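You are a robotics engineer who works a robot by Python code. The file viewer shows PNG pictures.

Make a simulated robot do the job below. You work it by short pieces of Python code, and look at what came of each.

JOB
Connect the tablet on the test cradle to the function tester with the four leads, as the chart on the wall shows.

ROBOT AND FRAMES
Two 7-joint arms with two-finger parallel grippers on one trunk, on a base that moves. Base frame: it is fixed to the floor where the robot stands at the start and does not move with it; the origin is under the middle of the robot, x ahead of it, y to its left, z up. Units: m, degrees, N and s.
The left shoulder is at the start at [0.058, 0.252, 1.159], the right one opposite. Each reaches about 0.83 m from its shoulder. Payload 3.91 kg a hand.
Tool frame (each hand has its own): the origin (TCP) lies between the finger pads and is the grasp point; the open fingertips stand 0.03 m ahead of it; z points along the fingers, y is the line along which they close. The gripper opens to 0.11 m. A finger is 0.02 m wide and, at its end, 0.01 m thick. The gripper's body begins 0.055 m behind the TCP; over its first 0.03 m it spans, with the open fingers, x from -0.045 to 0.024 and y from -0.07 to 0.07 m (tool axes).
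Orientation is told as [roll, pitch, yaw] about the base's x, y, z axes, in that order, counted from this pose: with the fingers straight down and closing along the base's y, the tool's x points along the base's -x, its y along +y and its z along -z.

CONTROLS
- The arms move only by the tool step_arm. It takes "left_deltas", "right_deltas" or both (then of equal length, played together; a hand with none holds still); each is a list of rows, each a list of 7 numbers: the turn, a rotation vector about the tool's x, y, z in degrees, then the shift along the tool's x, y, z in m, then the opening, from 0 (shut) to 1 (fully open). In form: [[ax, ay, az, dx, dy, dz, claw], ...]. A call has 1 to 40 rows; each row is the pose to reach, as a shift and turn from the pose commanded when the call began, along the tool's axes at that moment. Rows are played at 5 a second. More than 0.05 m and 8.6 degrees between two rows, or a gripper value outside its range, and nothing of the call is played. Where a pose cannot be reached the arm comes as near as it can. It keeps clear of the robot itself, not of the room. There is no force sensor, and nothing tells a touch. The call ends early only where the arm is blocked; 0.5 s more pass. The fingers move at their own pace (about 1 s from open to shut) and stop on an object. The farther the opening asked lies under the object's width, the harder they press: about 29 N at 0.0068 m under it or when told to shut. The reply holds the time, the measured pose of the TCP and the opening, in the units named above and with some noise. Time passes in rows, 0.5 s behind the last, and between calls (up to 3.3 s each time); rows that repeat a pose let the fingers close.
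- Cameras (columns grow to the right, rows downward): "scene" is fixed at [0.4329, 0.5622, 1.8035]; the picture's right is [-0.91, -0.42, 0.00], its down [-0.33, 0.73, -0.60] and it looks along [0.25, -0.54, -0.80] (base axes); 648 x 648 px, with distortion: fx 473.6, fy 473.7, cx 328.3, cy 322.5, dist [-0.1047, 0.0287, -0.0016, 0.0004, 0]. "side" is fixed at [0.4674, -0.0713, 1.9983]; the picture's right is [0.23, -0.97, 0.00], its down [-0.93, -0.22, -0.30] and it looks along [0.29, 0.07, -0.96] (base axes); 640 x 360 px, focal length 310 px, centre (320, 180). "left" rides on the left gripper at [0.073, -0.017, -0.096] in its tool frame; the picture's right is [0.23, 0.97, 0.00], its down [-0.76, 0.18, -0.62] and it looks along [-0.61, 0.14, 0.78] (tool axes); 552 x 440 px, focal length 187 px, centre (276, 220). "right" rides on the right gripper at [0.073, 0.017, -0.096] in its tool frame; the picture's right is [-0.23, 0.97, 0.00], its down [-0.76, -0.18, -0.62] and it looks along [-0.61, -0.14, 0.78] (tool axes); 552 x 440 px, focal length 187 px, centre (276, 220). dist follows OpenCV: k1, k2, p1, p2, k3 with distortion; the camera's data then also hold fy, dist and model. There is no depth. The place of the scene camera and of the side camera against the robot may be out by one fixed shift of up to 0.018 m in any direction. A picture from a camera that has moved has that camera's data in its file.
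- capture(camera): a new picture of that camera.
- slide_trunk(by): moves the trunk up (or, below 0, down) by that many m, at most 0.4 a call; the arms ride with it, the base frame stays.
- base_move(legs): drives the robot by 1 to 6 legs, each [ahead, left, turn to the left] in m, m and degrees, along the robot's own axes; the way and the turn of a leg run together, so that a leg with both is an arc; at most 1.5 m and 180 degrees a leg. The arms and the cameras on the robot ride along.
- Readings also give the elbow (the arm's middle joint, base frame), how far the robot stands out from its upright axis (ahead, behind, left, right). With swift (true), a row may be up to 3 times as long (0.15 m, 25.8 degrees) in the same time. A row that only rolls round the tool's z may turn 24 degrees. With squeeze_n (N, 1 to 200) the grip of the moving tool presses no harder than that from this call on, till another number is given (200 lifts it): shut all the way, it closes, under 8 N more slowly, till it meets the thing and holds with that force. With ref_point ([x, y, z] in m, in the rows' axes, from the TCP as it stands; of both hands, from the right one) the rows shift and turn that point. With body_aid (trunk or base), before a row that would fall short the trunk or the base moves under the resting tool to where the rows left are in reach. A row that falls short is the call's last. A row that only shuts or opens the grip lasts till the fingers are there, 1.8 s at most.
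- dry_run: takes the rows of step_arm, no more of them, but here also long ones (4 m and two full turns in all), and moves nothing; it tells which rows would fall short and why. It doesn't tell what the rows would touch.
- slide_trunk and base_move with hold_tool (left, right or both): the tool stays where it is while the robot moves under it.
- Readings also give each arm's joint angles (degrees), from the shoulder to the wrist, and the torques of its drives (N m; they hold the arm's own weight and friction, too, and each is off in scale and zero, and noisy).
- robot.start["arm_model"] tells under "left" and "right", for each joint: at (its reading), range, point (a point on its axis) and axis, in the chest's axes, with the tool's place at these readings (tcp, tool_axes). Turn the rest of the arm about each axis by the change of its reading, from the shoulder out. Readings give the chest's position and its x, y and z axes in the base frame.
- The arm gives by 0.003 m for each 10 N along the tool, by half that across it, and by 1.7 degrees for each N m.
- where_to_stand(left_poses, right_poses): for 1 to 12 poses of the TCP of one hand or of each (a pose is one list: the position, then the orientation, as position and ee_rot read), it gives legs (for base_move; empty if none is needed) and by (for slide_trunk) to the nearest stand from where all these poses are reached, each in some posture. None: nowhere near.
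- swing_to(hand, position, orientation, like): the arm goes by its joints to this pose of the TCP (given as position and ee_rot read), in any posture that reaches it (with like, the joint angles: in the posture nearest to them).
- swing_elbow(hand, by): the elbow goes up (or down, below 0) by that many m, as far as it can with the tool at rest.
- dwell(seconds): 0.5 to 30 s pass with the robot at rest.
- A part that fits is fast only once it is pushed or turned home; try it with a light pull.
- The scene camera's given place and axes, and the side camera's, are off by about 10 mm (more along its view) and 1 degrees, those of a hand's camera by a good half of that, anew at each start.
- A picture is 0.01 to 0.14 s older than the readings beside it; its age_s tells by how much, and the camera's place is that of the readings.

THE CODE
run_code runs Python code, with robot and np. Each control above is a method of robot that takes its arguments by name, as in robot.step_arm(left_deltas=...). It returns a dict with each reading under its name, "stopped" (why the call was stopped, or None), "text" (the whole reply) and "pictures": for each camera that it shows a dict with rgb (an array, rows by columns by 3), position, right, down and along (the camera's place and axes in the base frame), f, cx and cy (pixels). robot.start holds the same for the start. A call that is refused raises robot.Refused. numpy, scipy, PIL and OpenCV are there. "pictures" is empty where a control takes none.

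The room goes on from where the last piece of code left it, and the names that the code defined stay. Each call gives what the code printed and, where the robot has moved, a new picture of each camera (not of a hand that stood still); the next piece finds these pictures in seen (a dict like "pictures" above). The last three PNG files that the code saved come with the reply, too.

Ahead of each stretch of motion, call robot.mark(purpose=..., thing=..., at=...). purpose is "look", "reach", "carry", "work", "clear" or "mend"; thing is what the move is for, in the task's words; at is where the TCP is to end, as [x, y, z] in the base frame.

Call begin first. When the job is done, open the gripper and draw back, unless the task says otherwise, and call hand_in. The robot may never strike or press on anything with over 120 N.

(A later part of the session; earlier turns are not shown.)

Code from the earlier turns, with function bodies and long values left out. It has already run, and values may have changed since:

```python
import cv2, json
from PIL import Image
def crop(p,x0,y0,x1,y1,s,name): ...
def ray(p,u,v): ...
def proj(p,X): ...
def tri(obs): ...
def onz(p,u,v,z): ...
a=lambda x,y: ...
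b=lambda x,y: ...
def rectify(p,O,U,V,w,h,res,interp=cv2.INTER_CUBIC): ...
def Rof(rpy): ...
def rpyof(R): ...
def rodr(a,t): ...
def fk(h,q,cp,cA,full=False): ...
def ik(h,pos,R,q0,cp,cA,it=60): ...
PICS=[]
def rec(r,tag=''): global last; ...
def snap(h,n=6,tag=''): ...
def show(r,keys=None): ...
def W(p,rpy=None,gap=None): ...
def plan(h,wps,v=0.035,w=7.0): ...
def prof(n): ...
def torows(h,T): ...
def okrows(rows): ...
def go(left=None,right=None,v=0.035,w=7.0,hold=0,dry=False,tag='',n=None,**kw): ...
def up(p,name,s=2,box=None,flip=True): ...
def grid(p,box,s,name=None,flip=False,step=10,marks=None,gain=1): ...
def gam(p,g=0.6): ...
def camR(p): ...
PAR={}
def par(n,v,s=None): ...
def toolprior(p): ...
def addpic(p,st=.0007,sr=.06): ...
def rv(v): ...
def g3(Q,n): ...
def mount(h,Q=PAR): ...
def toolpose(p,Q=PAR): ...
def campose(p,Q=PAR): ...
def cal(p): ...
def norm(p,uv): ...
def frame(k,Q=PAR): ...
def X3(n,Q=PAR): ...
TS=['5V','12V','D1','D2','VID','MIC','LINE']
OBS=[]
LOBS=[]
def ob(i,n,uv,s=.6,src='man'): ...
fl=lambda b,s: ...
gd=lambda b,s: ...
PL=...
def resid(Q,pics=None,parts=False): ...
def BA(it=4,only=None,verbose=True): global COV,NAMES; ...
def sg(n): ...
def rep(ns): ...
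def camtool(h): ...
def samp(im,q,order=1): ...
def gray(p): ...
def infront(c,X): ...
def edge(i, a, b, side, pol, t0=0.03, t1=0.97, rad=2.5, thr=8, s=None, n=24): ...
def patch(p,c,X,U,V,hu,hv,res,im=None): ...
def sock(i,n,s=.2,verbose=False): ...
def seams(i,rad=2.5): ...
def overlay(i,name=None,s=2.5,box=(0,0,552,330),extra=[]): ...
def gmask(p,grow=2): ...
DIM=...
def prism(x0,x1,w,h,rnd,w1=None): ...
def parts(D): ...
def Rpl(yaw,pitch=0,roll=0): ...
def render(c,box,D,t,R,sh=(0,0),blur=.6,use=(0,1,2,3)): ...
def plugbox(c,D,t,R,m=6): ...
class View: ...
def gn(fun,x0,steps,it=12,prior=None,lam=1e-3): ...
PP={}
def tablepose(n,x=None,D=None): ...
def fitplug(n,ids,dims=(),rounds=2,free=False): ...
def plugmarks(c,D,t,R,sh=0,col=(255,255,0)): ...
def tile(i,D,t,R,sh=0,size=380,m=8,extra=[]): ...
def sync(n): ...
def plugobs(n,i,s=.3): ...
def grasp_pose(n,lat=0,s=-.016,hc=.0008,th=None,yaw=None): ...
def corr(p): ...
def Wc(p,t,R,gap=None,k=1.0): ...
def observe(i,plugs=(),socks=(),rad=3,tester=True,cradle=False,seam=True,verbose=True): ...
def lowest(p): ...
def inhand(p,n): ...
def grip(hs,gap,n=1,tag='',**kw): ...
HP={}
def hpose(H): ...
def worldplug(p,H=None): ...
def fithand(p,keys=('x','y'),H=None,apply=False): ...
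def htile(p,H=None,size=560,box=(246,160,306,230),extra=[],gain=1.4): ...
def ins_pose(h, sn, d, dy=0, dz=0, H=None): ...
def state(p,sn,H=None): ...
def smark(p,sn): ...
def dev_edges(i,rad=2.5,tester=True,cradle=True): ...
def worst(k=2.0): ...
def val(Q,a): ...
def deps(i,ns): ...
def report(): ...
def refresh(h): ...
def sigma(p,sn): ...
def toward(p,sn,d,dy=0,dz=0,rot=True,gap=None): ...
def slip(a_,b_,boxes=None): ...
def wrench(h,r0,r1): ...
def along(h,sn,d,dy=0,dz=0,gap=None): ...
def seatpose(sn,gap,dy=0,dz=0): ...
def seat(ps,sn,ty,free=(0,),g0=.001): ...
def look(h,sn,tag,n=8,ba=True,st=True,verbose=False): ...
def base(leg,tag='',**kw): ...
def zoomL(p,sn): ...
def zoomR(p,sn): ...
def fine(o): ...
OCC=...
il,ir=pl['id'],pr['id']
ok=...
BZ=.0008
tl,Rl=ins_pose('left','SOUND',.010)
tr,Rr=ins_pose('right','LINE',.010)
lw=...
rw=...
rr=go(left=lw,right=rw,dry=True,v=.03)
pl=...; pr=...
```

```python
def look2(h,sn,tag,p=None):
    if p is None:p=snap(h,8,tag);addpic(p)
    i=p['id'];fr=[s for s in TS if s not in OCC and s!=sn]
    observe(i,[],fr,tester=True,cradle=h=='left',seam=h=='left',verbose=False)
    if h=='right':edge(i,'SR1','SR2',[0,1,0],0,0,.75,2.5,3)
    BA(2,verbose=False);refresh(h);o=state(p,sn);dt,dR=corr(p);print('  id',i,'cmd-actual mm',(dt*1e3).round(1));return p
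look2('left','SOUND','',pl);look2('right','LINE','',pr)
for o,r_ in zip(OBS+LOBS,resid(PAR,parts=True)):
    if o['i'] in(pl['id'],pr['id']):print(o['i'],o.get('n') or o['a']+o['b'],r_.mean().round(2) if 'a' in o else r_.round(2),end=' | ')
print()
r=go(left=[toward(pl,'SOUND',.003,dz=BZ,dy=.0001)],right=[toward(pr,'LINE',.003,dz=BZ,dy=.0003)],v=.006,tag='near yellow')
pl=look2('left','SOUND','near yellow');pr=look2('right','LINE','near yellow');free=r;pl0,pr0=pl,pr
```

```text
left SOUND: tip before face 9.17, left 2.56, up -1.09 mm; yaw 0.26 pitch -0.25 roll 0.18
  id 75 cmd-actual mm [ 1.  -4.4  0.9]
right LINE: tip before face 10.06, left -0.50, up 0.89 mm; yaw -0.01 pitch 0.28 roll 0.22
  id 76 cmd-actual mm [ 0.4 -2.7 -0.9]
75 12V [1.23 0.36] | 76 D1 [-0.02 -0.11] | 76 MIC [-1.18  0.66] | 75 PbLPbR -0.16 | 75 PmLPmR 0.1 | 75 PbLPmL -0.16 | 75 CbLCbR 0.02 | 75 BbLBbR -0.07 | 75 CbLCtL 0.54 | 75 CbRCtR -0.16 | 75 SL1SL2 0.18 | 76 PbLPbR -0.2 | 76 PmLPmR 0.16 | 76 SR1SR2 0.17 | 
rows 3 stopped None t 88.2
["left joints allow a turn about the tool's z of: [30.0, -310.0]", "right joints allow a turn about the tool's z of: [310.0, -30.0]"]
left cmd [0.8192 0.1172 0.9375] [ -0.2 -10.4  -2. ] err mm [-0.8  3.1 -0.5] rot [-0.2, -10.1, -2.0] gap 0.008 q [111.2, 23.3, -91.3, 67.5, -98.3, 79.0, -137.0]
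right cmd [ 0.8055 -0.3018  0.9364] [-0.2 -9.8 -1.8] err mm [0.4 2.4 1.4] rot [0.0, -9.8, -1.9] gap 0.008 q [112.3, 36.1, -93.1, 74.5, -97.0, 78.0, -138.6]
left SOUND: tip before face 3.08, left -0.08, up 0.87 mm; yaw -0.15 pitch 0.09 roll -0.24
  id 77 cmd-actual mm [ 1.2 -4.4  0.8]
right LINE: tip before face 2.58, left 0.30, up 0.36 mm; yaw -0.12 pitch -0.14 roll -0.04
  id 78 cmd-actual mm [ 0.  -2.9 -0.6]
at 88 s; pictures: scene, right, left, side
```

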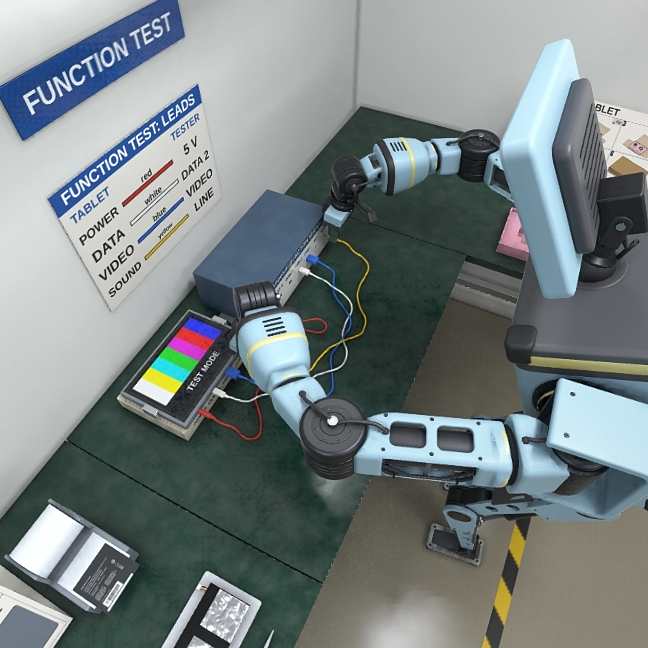

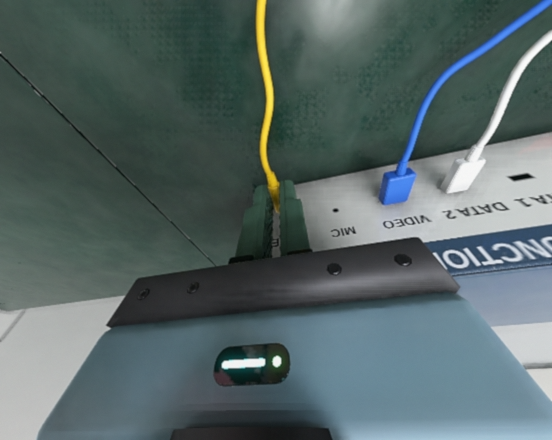

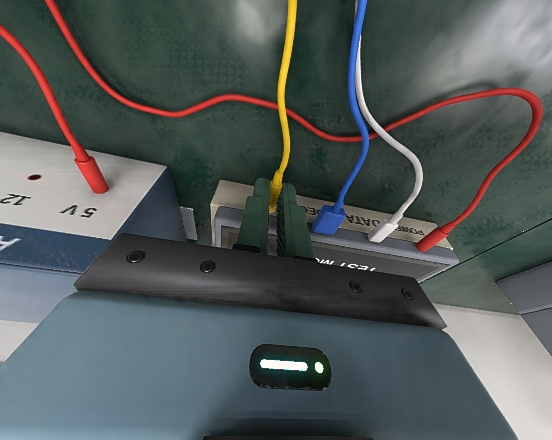

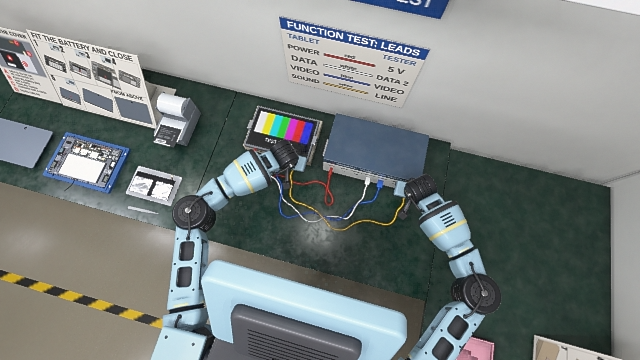

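```python
robot.mark(purpose='work',thing='yellow lead into SOUND and LINE',at=[float(x) for x in ins_pose('left','SOUND',-.012)[0]])
r=go(left=[toward(pl,'SOUND',.0014,dz=.0006),toward(pl,'SOUND',-.008,dz=.0006)],right=[toward(pr,'LINE',.0014,dz=.0006,dy=.0002),toward(pr,'LINE',-.008,dz=.0006,dy=.0002)],v=.002,tag='enter yellow')
print(wrench('left',free,r)[0],wrench('right',free,r)[0]);pl=look2('left','SOUND','enter yellow');pr=look2('right','LINE','enter yellow')
SB={'left':[(270,168,283,190),(268,205,277,214)],'right':[(265,168,280,190),(273,204,280,215)]}
print(slip(pl0,pl,SB['left']),slip(pr0,pr,SB['right']))
Image.fromarray(np.hstack([zoomL(pl,'SOUND'),zoomR(pr,'LINE')])).save('a.png')
```

```text
rows 7 stopped None t 89.9
["left joints allow a turn about the tool's z of: [30.0, -310.0]", "right joints allow a turn about the tool's z of: [310.0, -30.0]"]
left cmd [0.8303 0.1167 0.9372] [  0.1 -10.3  -1.9] err mm [-3.6  4.9 -2. ] rot [0.0, -9.8, -2.0] gap 0.008 q [111.1, 21.4, -91.2, 63.3, -97.9, 79.1, -139.3]
right cmd [ 0.816  -0.3023  0.9365] [ -0.2 -10.   -1.6] err mm [-0.9  1.9  1.8] rot [0.0, -9.5, -1.9] gap 0.008 q [112.2, 34.4, -92.8, 70.8, -96.3, 78.3, -140.8]
[ 3.6 -0.3  3.7] [ 6.4 -0.2 -0.1]
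left SOUND: tip before face -5.79, left 0.33, up 0.12 mm; yaw -0.12 pitch -0.37 roll 0.02
  id 79 cmd-actual mm [ 3.2 -4.8  1.1]
right LINE: tip before face -6.03, left 0.45, up 0.54 mm; yaw 0.07 pitch -0.66 roll -0.02
  id 80 cmd-actual mm [ 1.7 -3.2 -0.9]
[[0.02, 0.05], [-0.22, -0.12]] [[0.02, -0.07], [0.02, -0.23]]
at 90 s; pictures: scene, right, left, side, a.png
```

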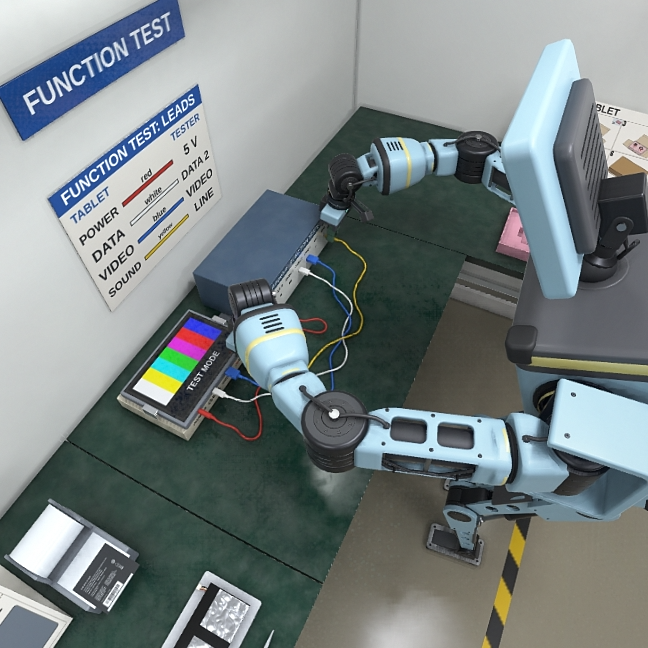

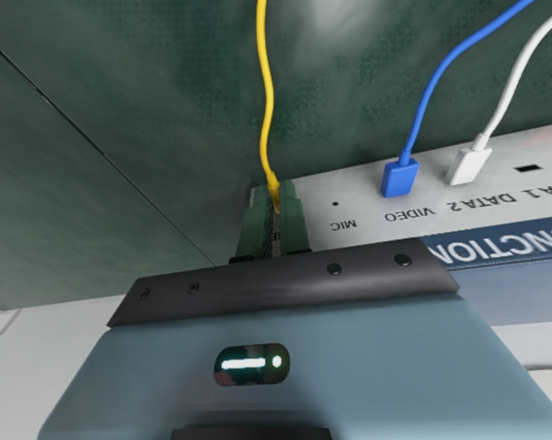

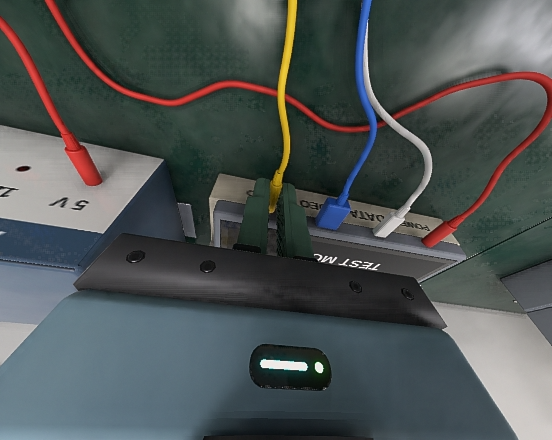

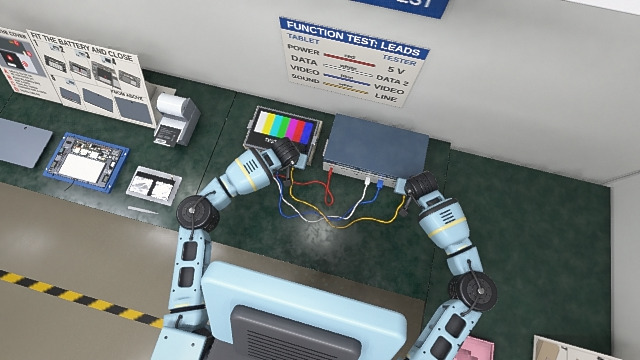

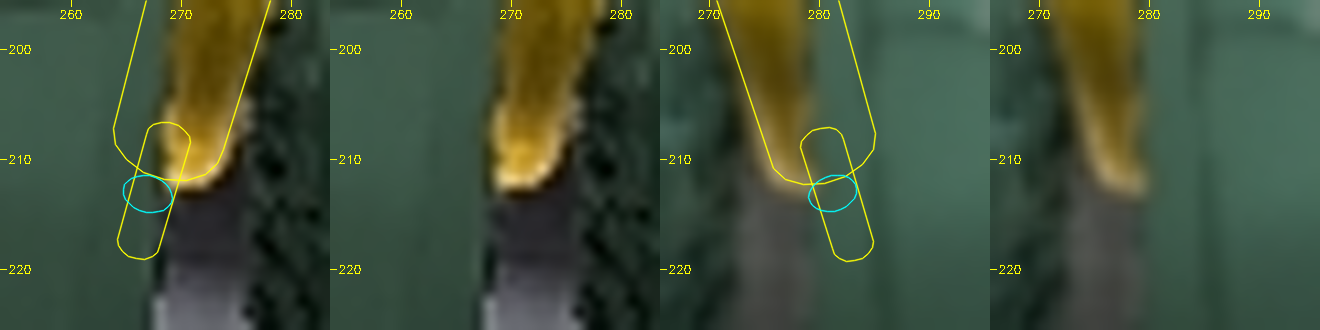

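```python
r=go(left=[along('left','SOUND',.0155,dy=-.0002)],right=[along('right','LINE',.0155,dy=-.0002)],v=.003,tag='home yellow')
print(wrench('left',free,r)[0],wrench('right',free,r)[0]);pl=look2('left','SOUND','home yellow');pr=look2('right','LINE','home yellow')
print(slip(pl0,pl,SB['left']),slip(pr0,pr,SB['right']))
Image.fromarray(np.hstack([zoomL(pl,'SOUND'),zoomR(pr,'LINE')])).save('a.png')
```

```text
rows 7 stopped None t 91.7
["left joints allow a turn about the tool's z of: [30.0, -320.0]", "right joints allow a turn about the tool's z of: [320.0, -20.0]"]
left cmd [0.8458 0.116  0.9372] [  0.1 -10.3  -1.9] err mm [-11.4   3.8  -0.1] rot [0.2, -8.8, -2.0] gap 0.008 q [110.9, 18.4, -90.9, 56.9, -96.9, 79.9, -142.9]
right cmd [ 0.8315 -0.303   0.9365] [ -0.2 -10.   -1.6] err mm [-12.1   3.7   1.3] rot [-0.3, -8.1, -1.8] gap 0.008 q [111.9, 31.6, -92.6, 65.2, -95.2, 79.4, -143.8]
[26.4 -7.   2.6] [25.2  1.2 -1. ]
left SOUND: tip before face -12.62, left 0.18, up -0.00 mm; yaw -0.05 pitch -1.47 roll 0.35
  id 81 cmd-actual mm [11.3 -4.9  0.6]
right LINE: tip before face -11.87, left 0.40, up 0.20 mm; yaw -0.04 pitch -1.89 roll -0.27
  id 82 cmd-actual mm [10.8 -3.9 -1.3]
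[[0.08, -0.05], [-0.26, -0.34]] [[-0.16, -0.76], [-0.23, -0.59]]
at 92 s; pictures: scene, right, left, side, a.png
```

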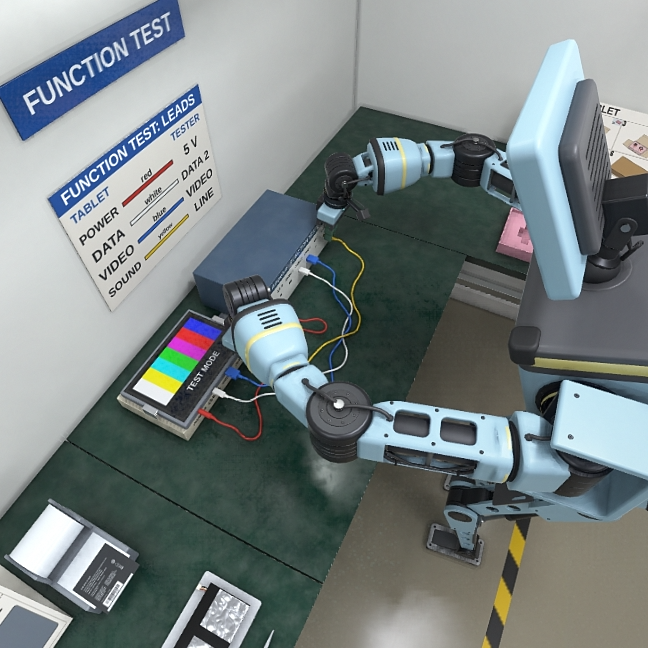

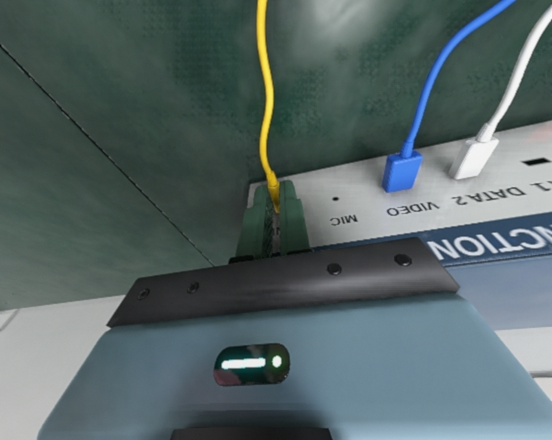

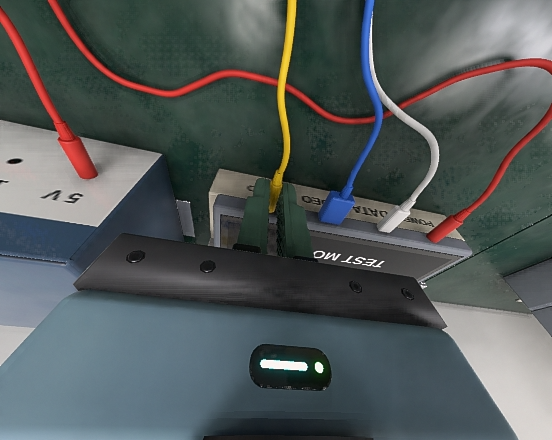

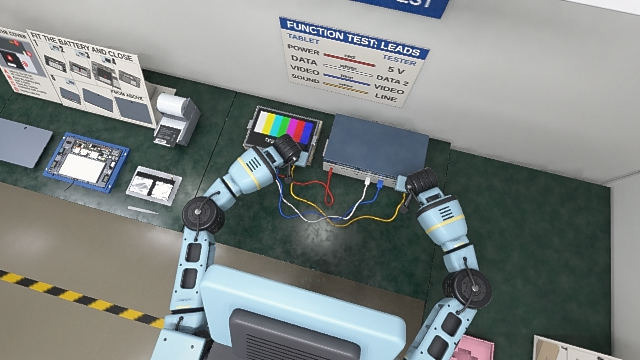

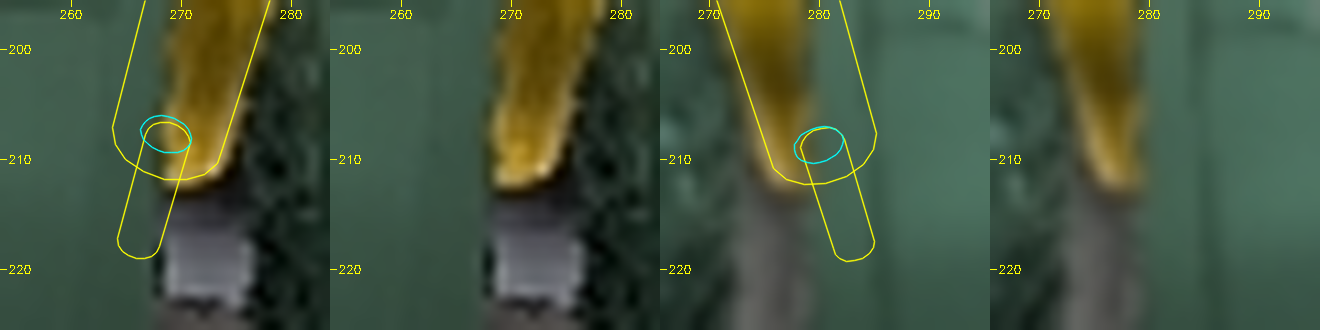

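```python
robot.mark(purpose='work',thing='yellow lead, light pull',at=[.833,.1165,.937])
r=go(left=[along('left','SOUND',-.0126)],right=[along('right','LINE',-.0133)],v=.005,tag='pull yellow')
print(wrench('left',free,r)[0],wrench('right',free,r)[0]);pl=look2('left','SOUND','pull yellow');pr=look2('right','LINE','pull yellow')
if state(pl,'SOUND')[0]<-11.7 and state(pr,'LINE')[0]<-11.0:
    robot.mark(purpose='clear',thing='yellow lead',at=[.68,.2,1.05])
    r=grip(['left','right'],.032,1,'release yellow');OCC|={'SOUND','LINE'}
    pl=look2('left','SOUND','released');pr=look2('right','LINE','released')
def scan(ps,sn,ty):
    D=DIM[ty];vs=[View(p['id'],D,*seatpose(sn,.001),band=4,use=(1,2)) for p in ps];gs=np.arange(-2,4.1,.25)
    c=[np.mean(np.concatenate([v.res(D,*seatpose(sn,g*1e-3)) for v in vs])**2) for g in gs];g=gs[np.argmin(c)];print(sn,'gap mm',g);return tile(ps[0]['id'],D,*seatpose(sn,g*1e-3),size=300)
T=[scan([pl,PICS[79]],'POWER','r'),scan([pl,PICS[79]],'DATA','C'),scan([PICS[79],PICS[77]],'VIDEO','b'),scan([pl],'SOUND','y'),scan([pl,PICS[79]],'5V','r'),scan([pr,PICS[80]],'D2','A'),scan([pr,PICS[80]],'VID','b'),scan([pr],'LINE','y')]
Image.fromarray(np.vstack([np.hstack(T[:4]),np.hstack(T[4:])])).save('a.png')
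```

```text
rows 4 stopped None t 92.6
["left joints allow a turn about the tool's z of: [30.0, -310.0]", "right joints allow a turn about the tool's z of: [310.0, -30.0]"]
left cmd [0.8332 0.1164 0.9372] [  0.1 -10.3  -1.9] err mm [ 0.4  3.4 -0.3] rot [-0.1, -10.1, -1.8] gap 0.008 q [111.1, 20.7, -91.1, 61.8, -98.2, 78.8, -139.9]
right cmd [ 0.8182 -0.3026  0.9365] [ -0.2 -10.   -1.6] err mm [0.8 4.  1.7] rot [0.0, -9.8, -1.9] gap 0.008 q [112.1, 34.0, -92.6, 69.9, -96.6, 78.0, -141.2]
[-1.5  0.2  0.3] [-1.8 -0.7  0.6]
left SOUND: tip before face -12.45, left 0.33, up 0.22 mm; yaw 0.01 pitch 0.02 roll 0.06
  id 83 cmd-actual mm [-0.4 -4.7  1.2]
right LINE: tip before face -11.94, left 0.42, up 0.52 mm; yaw 0.01 pitch -0.26 roll -0.05
  id 84 cmd-actual mm [-1.8 -3.4 -0.7]
left SOUND: tip before face -12.45, left 0.33, up 0.21 mm; yaw 0.01 pitch 0.02 roll 0.06
right LINE: tip before face -11.94, left 0.42, up 0.52 mm; yaw 0.01 pitch -0.26 roll -0.05
stopped None t 93.4 {'left': 0.0317, 'right': 0.0319}
left SOUND: tip before face -11.15, left -0.38, up -0.05 mm; yaw 0.00 pitch 0.08 roll 0.06
  id 85 cmd-actual mm [ 0.9 -4.1  1.5]
right LINE: tip before face -10.39, left -0.36, up 0.30 mm; yaw -0.03 pitch -0.17 roll -0.01
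  id 86 cmd-actual mm [-0.1 -2.7 -0.4]
POWER gap mm 0.75
DATA gap mm 4.0
VIDEO gap mm 1.5
SOUND gap mm 0.25
5V gap mm 0.0
D2 gap mm 3.5
VID gap mm 2.5
LINE gap mm 4.0
at 93 s; pictures: scene, right, left, side, a.png
```

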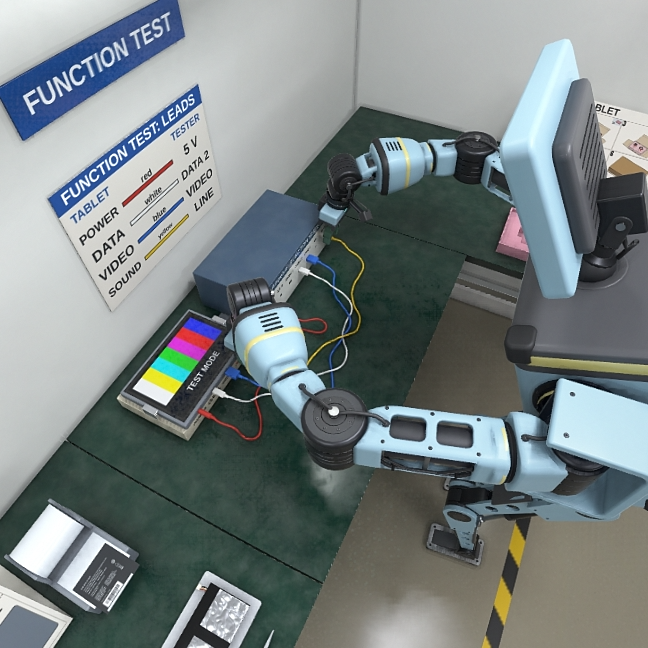

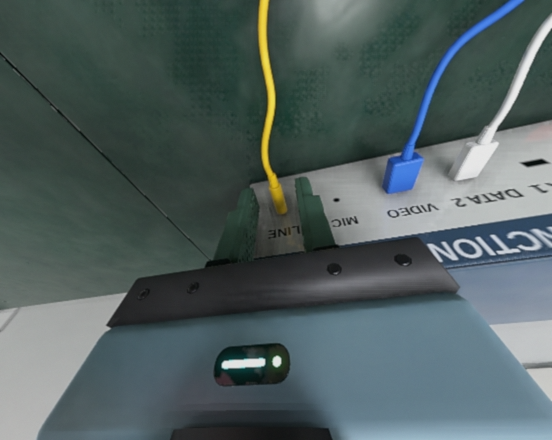

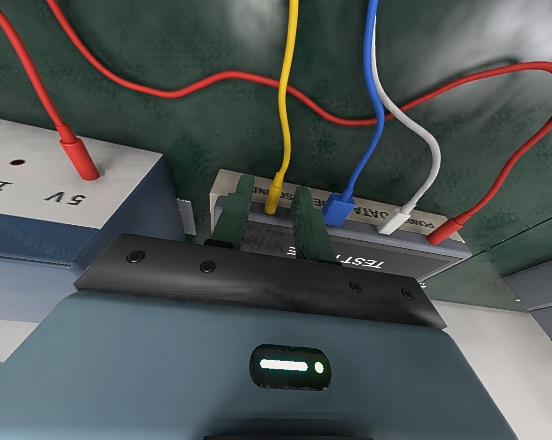

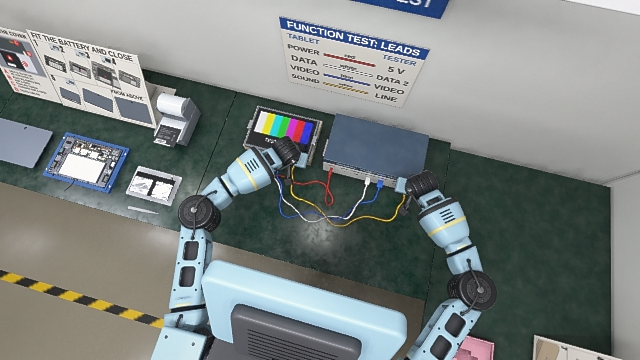

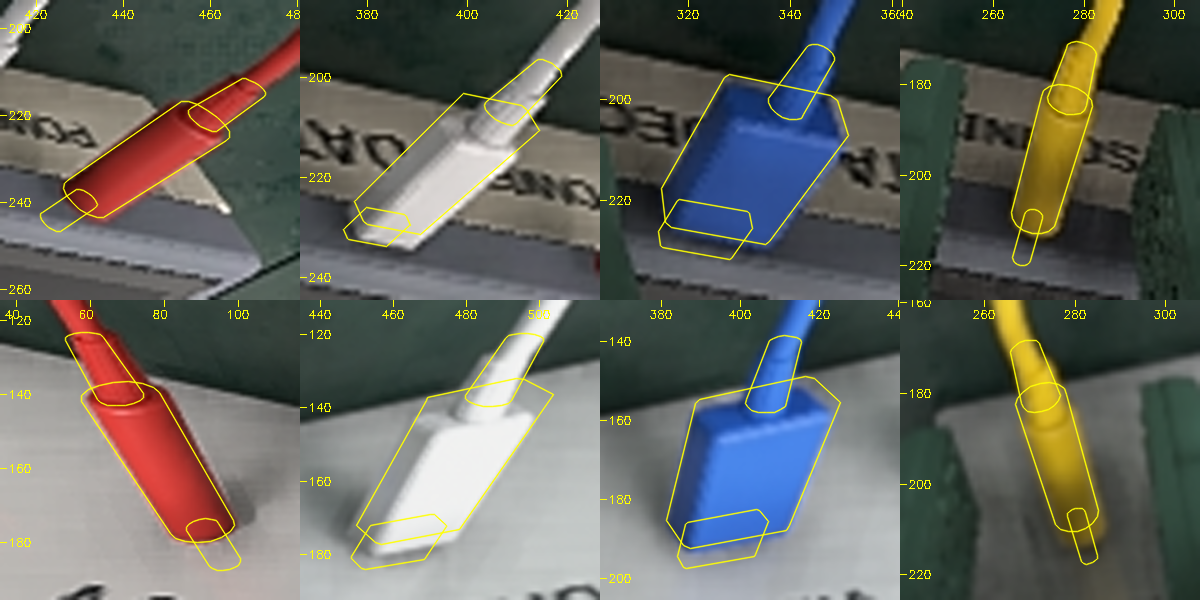

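```python
L8=[(pl,'POWER','r'),(pl,'DATA','C'),(PICS[79],'VIDEO','b'),(pl,'SOUND','y'),(pl,'5V','r'),(pr,'D2','A'),(pr,'VID','b'),(pr,'LINE','y')]
T=[tile(p['id'],DIM[ty],*seatpose(sn,.0003),size=330,m=4) for p,sn,ty in L8]
Image.fromarray(np.vstack([np.hstack(T[:4]),np.hstack(T[4:])])).save('a.png')
```

```text
at 93 s; pictures: a.png
```

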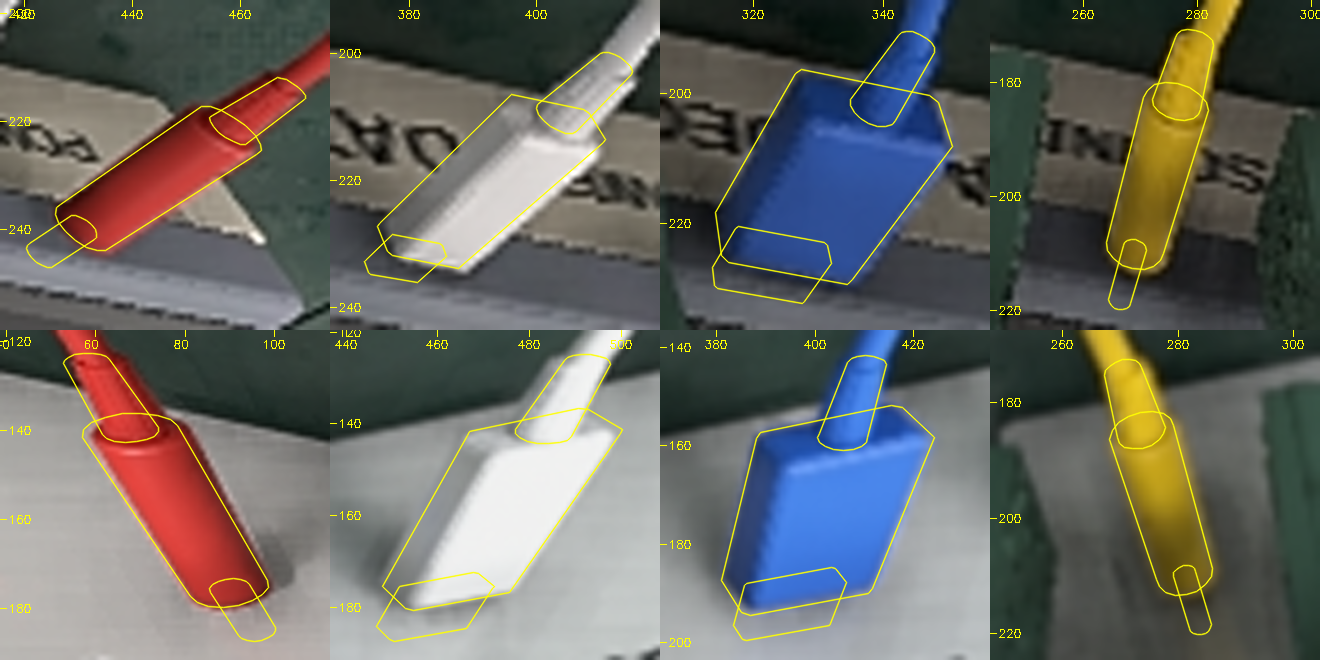

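```python
robot.mark(purpose='clear',thing='the four leads',at=[.60,.22,1.1])
lw=[W([.824,.117,.968],[0,-10,-1.8],.032),W([.74,.155,1.04],[0,-8,5],.07),W([.60,.22,1.10],[0,-5,15],.11)]
rw=[W([.809,-.302,.968],[0,-10,-1.8],.032),W([.73,-.30,1.04],[0,-8,-5],.07),W([.59,-.30,1.10],[0,-5,-15],.11)]
rr=go(left=lw,right=rw,dry=True)
if 'every row' in rr['text']:
    r=go(left=lw,right=rw,tag='clear')
    s2=snap('scene',6,'end');crop(np.clip(s2['rgb'],0,255),110,180,400,460,3.5,'a.png')
    for bx in[(130,320,190,400),(200,200,300,260),(10,500,140,620),(165,570,265,645),(500,90,540,130)]:
        A,B=[gray(x)[bx[1]:bx[3],bx[0]:bx[2]].astype(np.float32) for x in(PICS[6],s2)];print(bx,np.abs(A-B).mean().round(1))
```

```text
dry 11 every row is in reach
rows 11 stopped None t 96.1
["left joints allow a turn about the tool's z of: [70.0, -270.0]", "right joints allow a turn about the tool's z of: [270.0, -70.0]"]
left cmd [0.6  0.22 1.1 ] [ 0. -5. 15.] err mm [-1.9  2.9 -0.8] rot [-0.1, -4.9, 15.3] gap 0.1077 q [128.0, 57.0, -81.7, 118.7, -78.8, 102.3, -101.8]
right cmd [ 0.59 -0.3   1.1 ] [ -0.  -5. -15.] err mm [-0.8  3.7  0.8] rot [0.1, -5.3, -15.1] gap 0.1084 q [131.5, 56.8, -85.1, 120.8, -77.2, 100.4, -99.5]
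(130, 320, 190, 400) 0.9
(200, 200, 300, 260) 1.6
(10, 500, 140, 620) 0.6
(165, 570, 265, 645) 7.1
(500, 90, 540, 130) 34.2
at 96 s; pictures: scene, right, left, side, a.png
```

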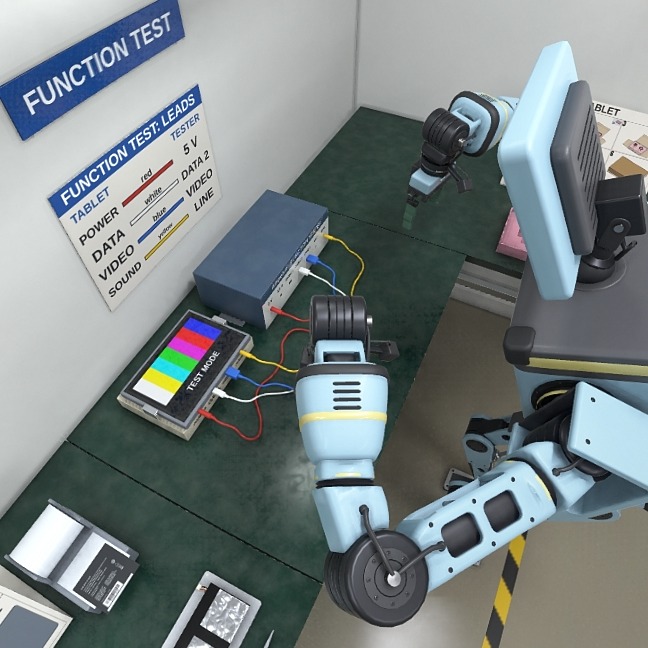

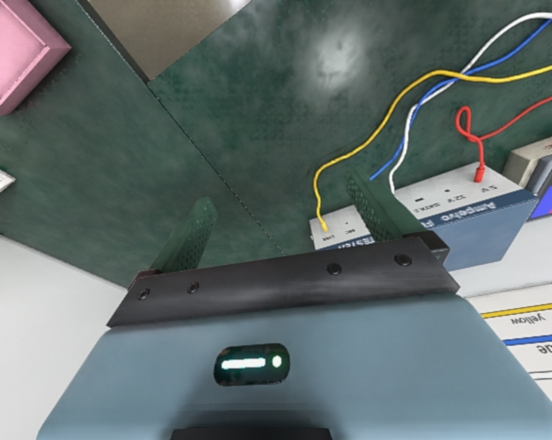

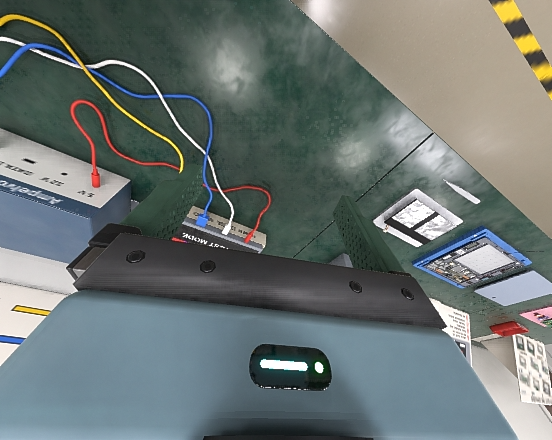

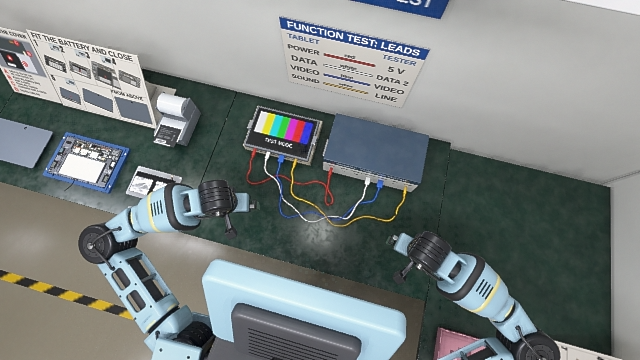

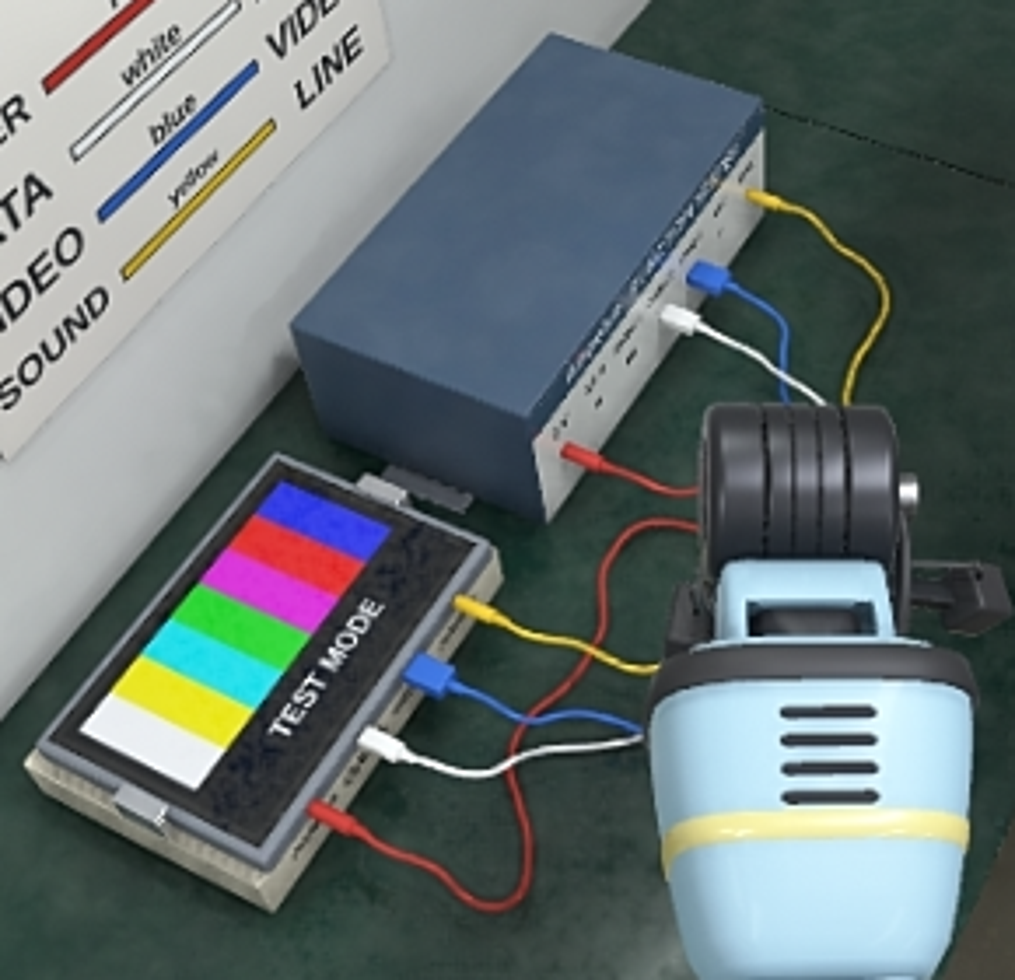

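```python
Image.fromarray(np.hstack([grid(x,(150,555,290,648),4,step=20) for x in(PICS[6],s2)])).save('a.png')
bx=(165,570,265,645);A,B=[gray(x)[bx[1]:bx[3],bx[0]:bx[2]].astype(np.float32) for x in(PICS[6],s2)]
print(cv2.findTransformECC(A,B,np.eye(2,3,dtype=np.float32),cv2.MOTION_EUCLIDEAN))
```

```text
(0.9952818234295409, array([[ 1.    ,  0.0001, -0.0561],
       [-0.0001,  1.    ,  0.0185]], dtype=float32))
at 96 s; pictures: a.png
```

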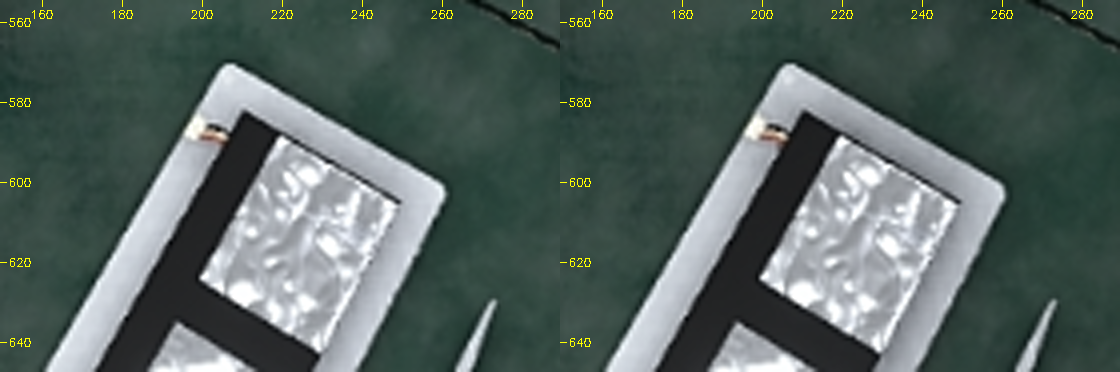

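Request:
hand_in()

```text
Handed in.
```

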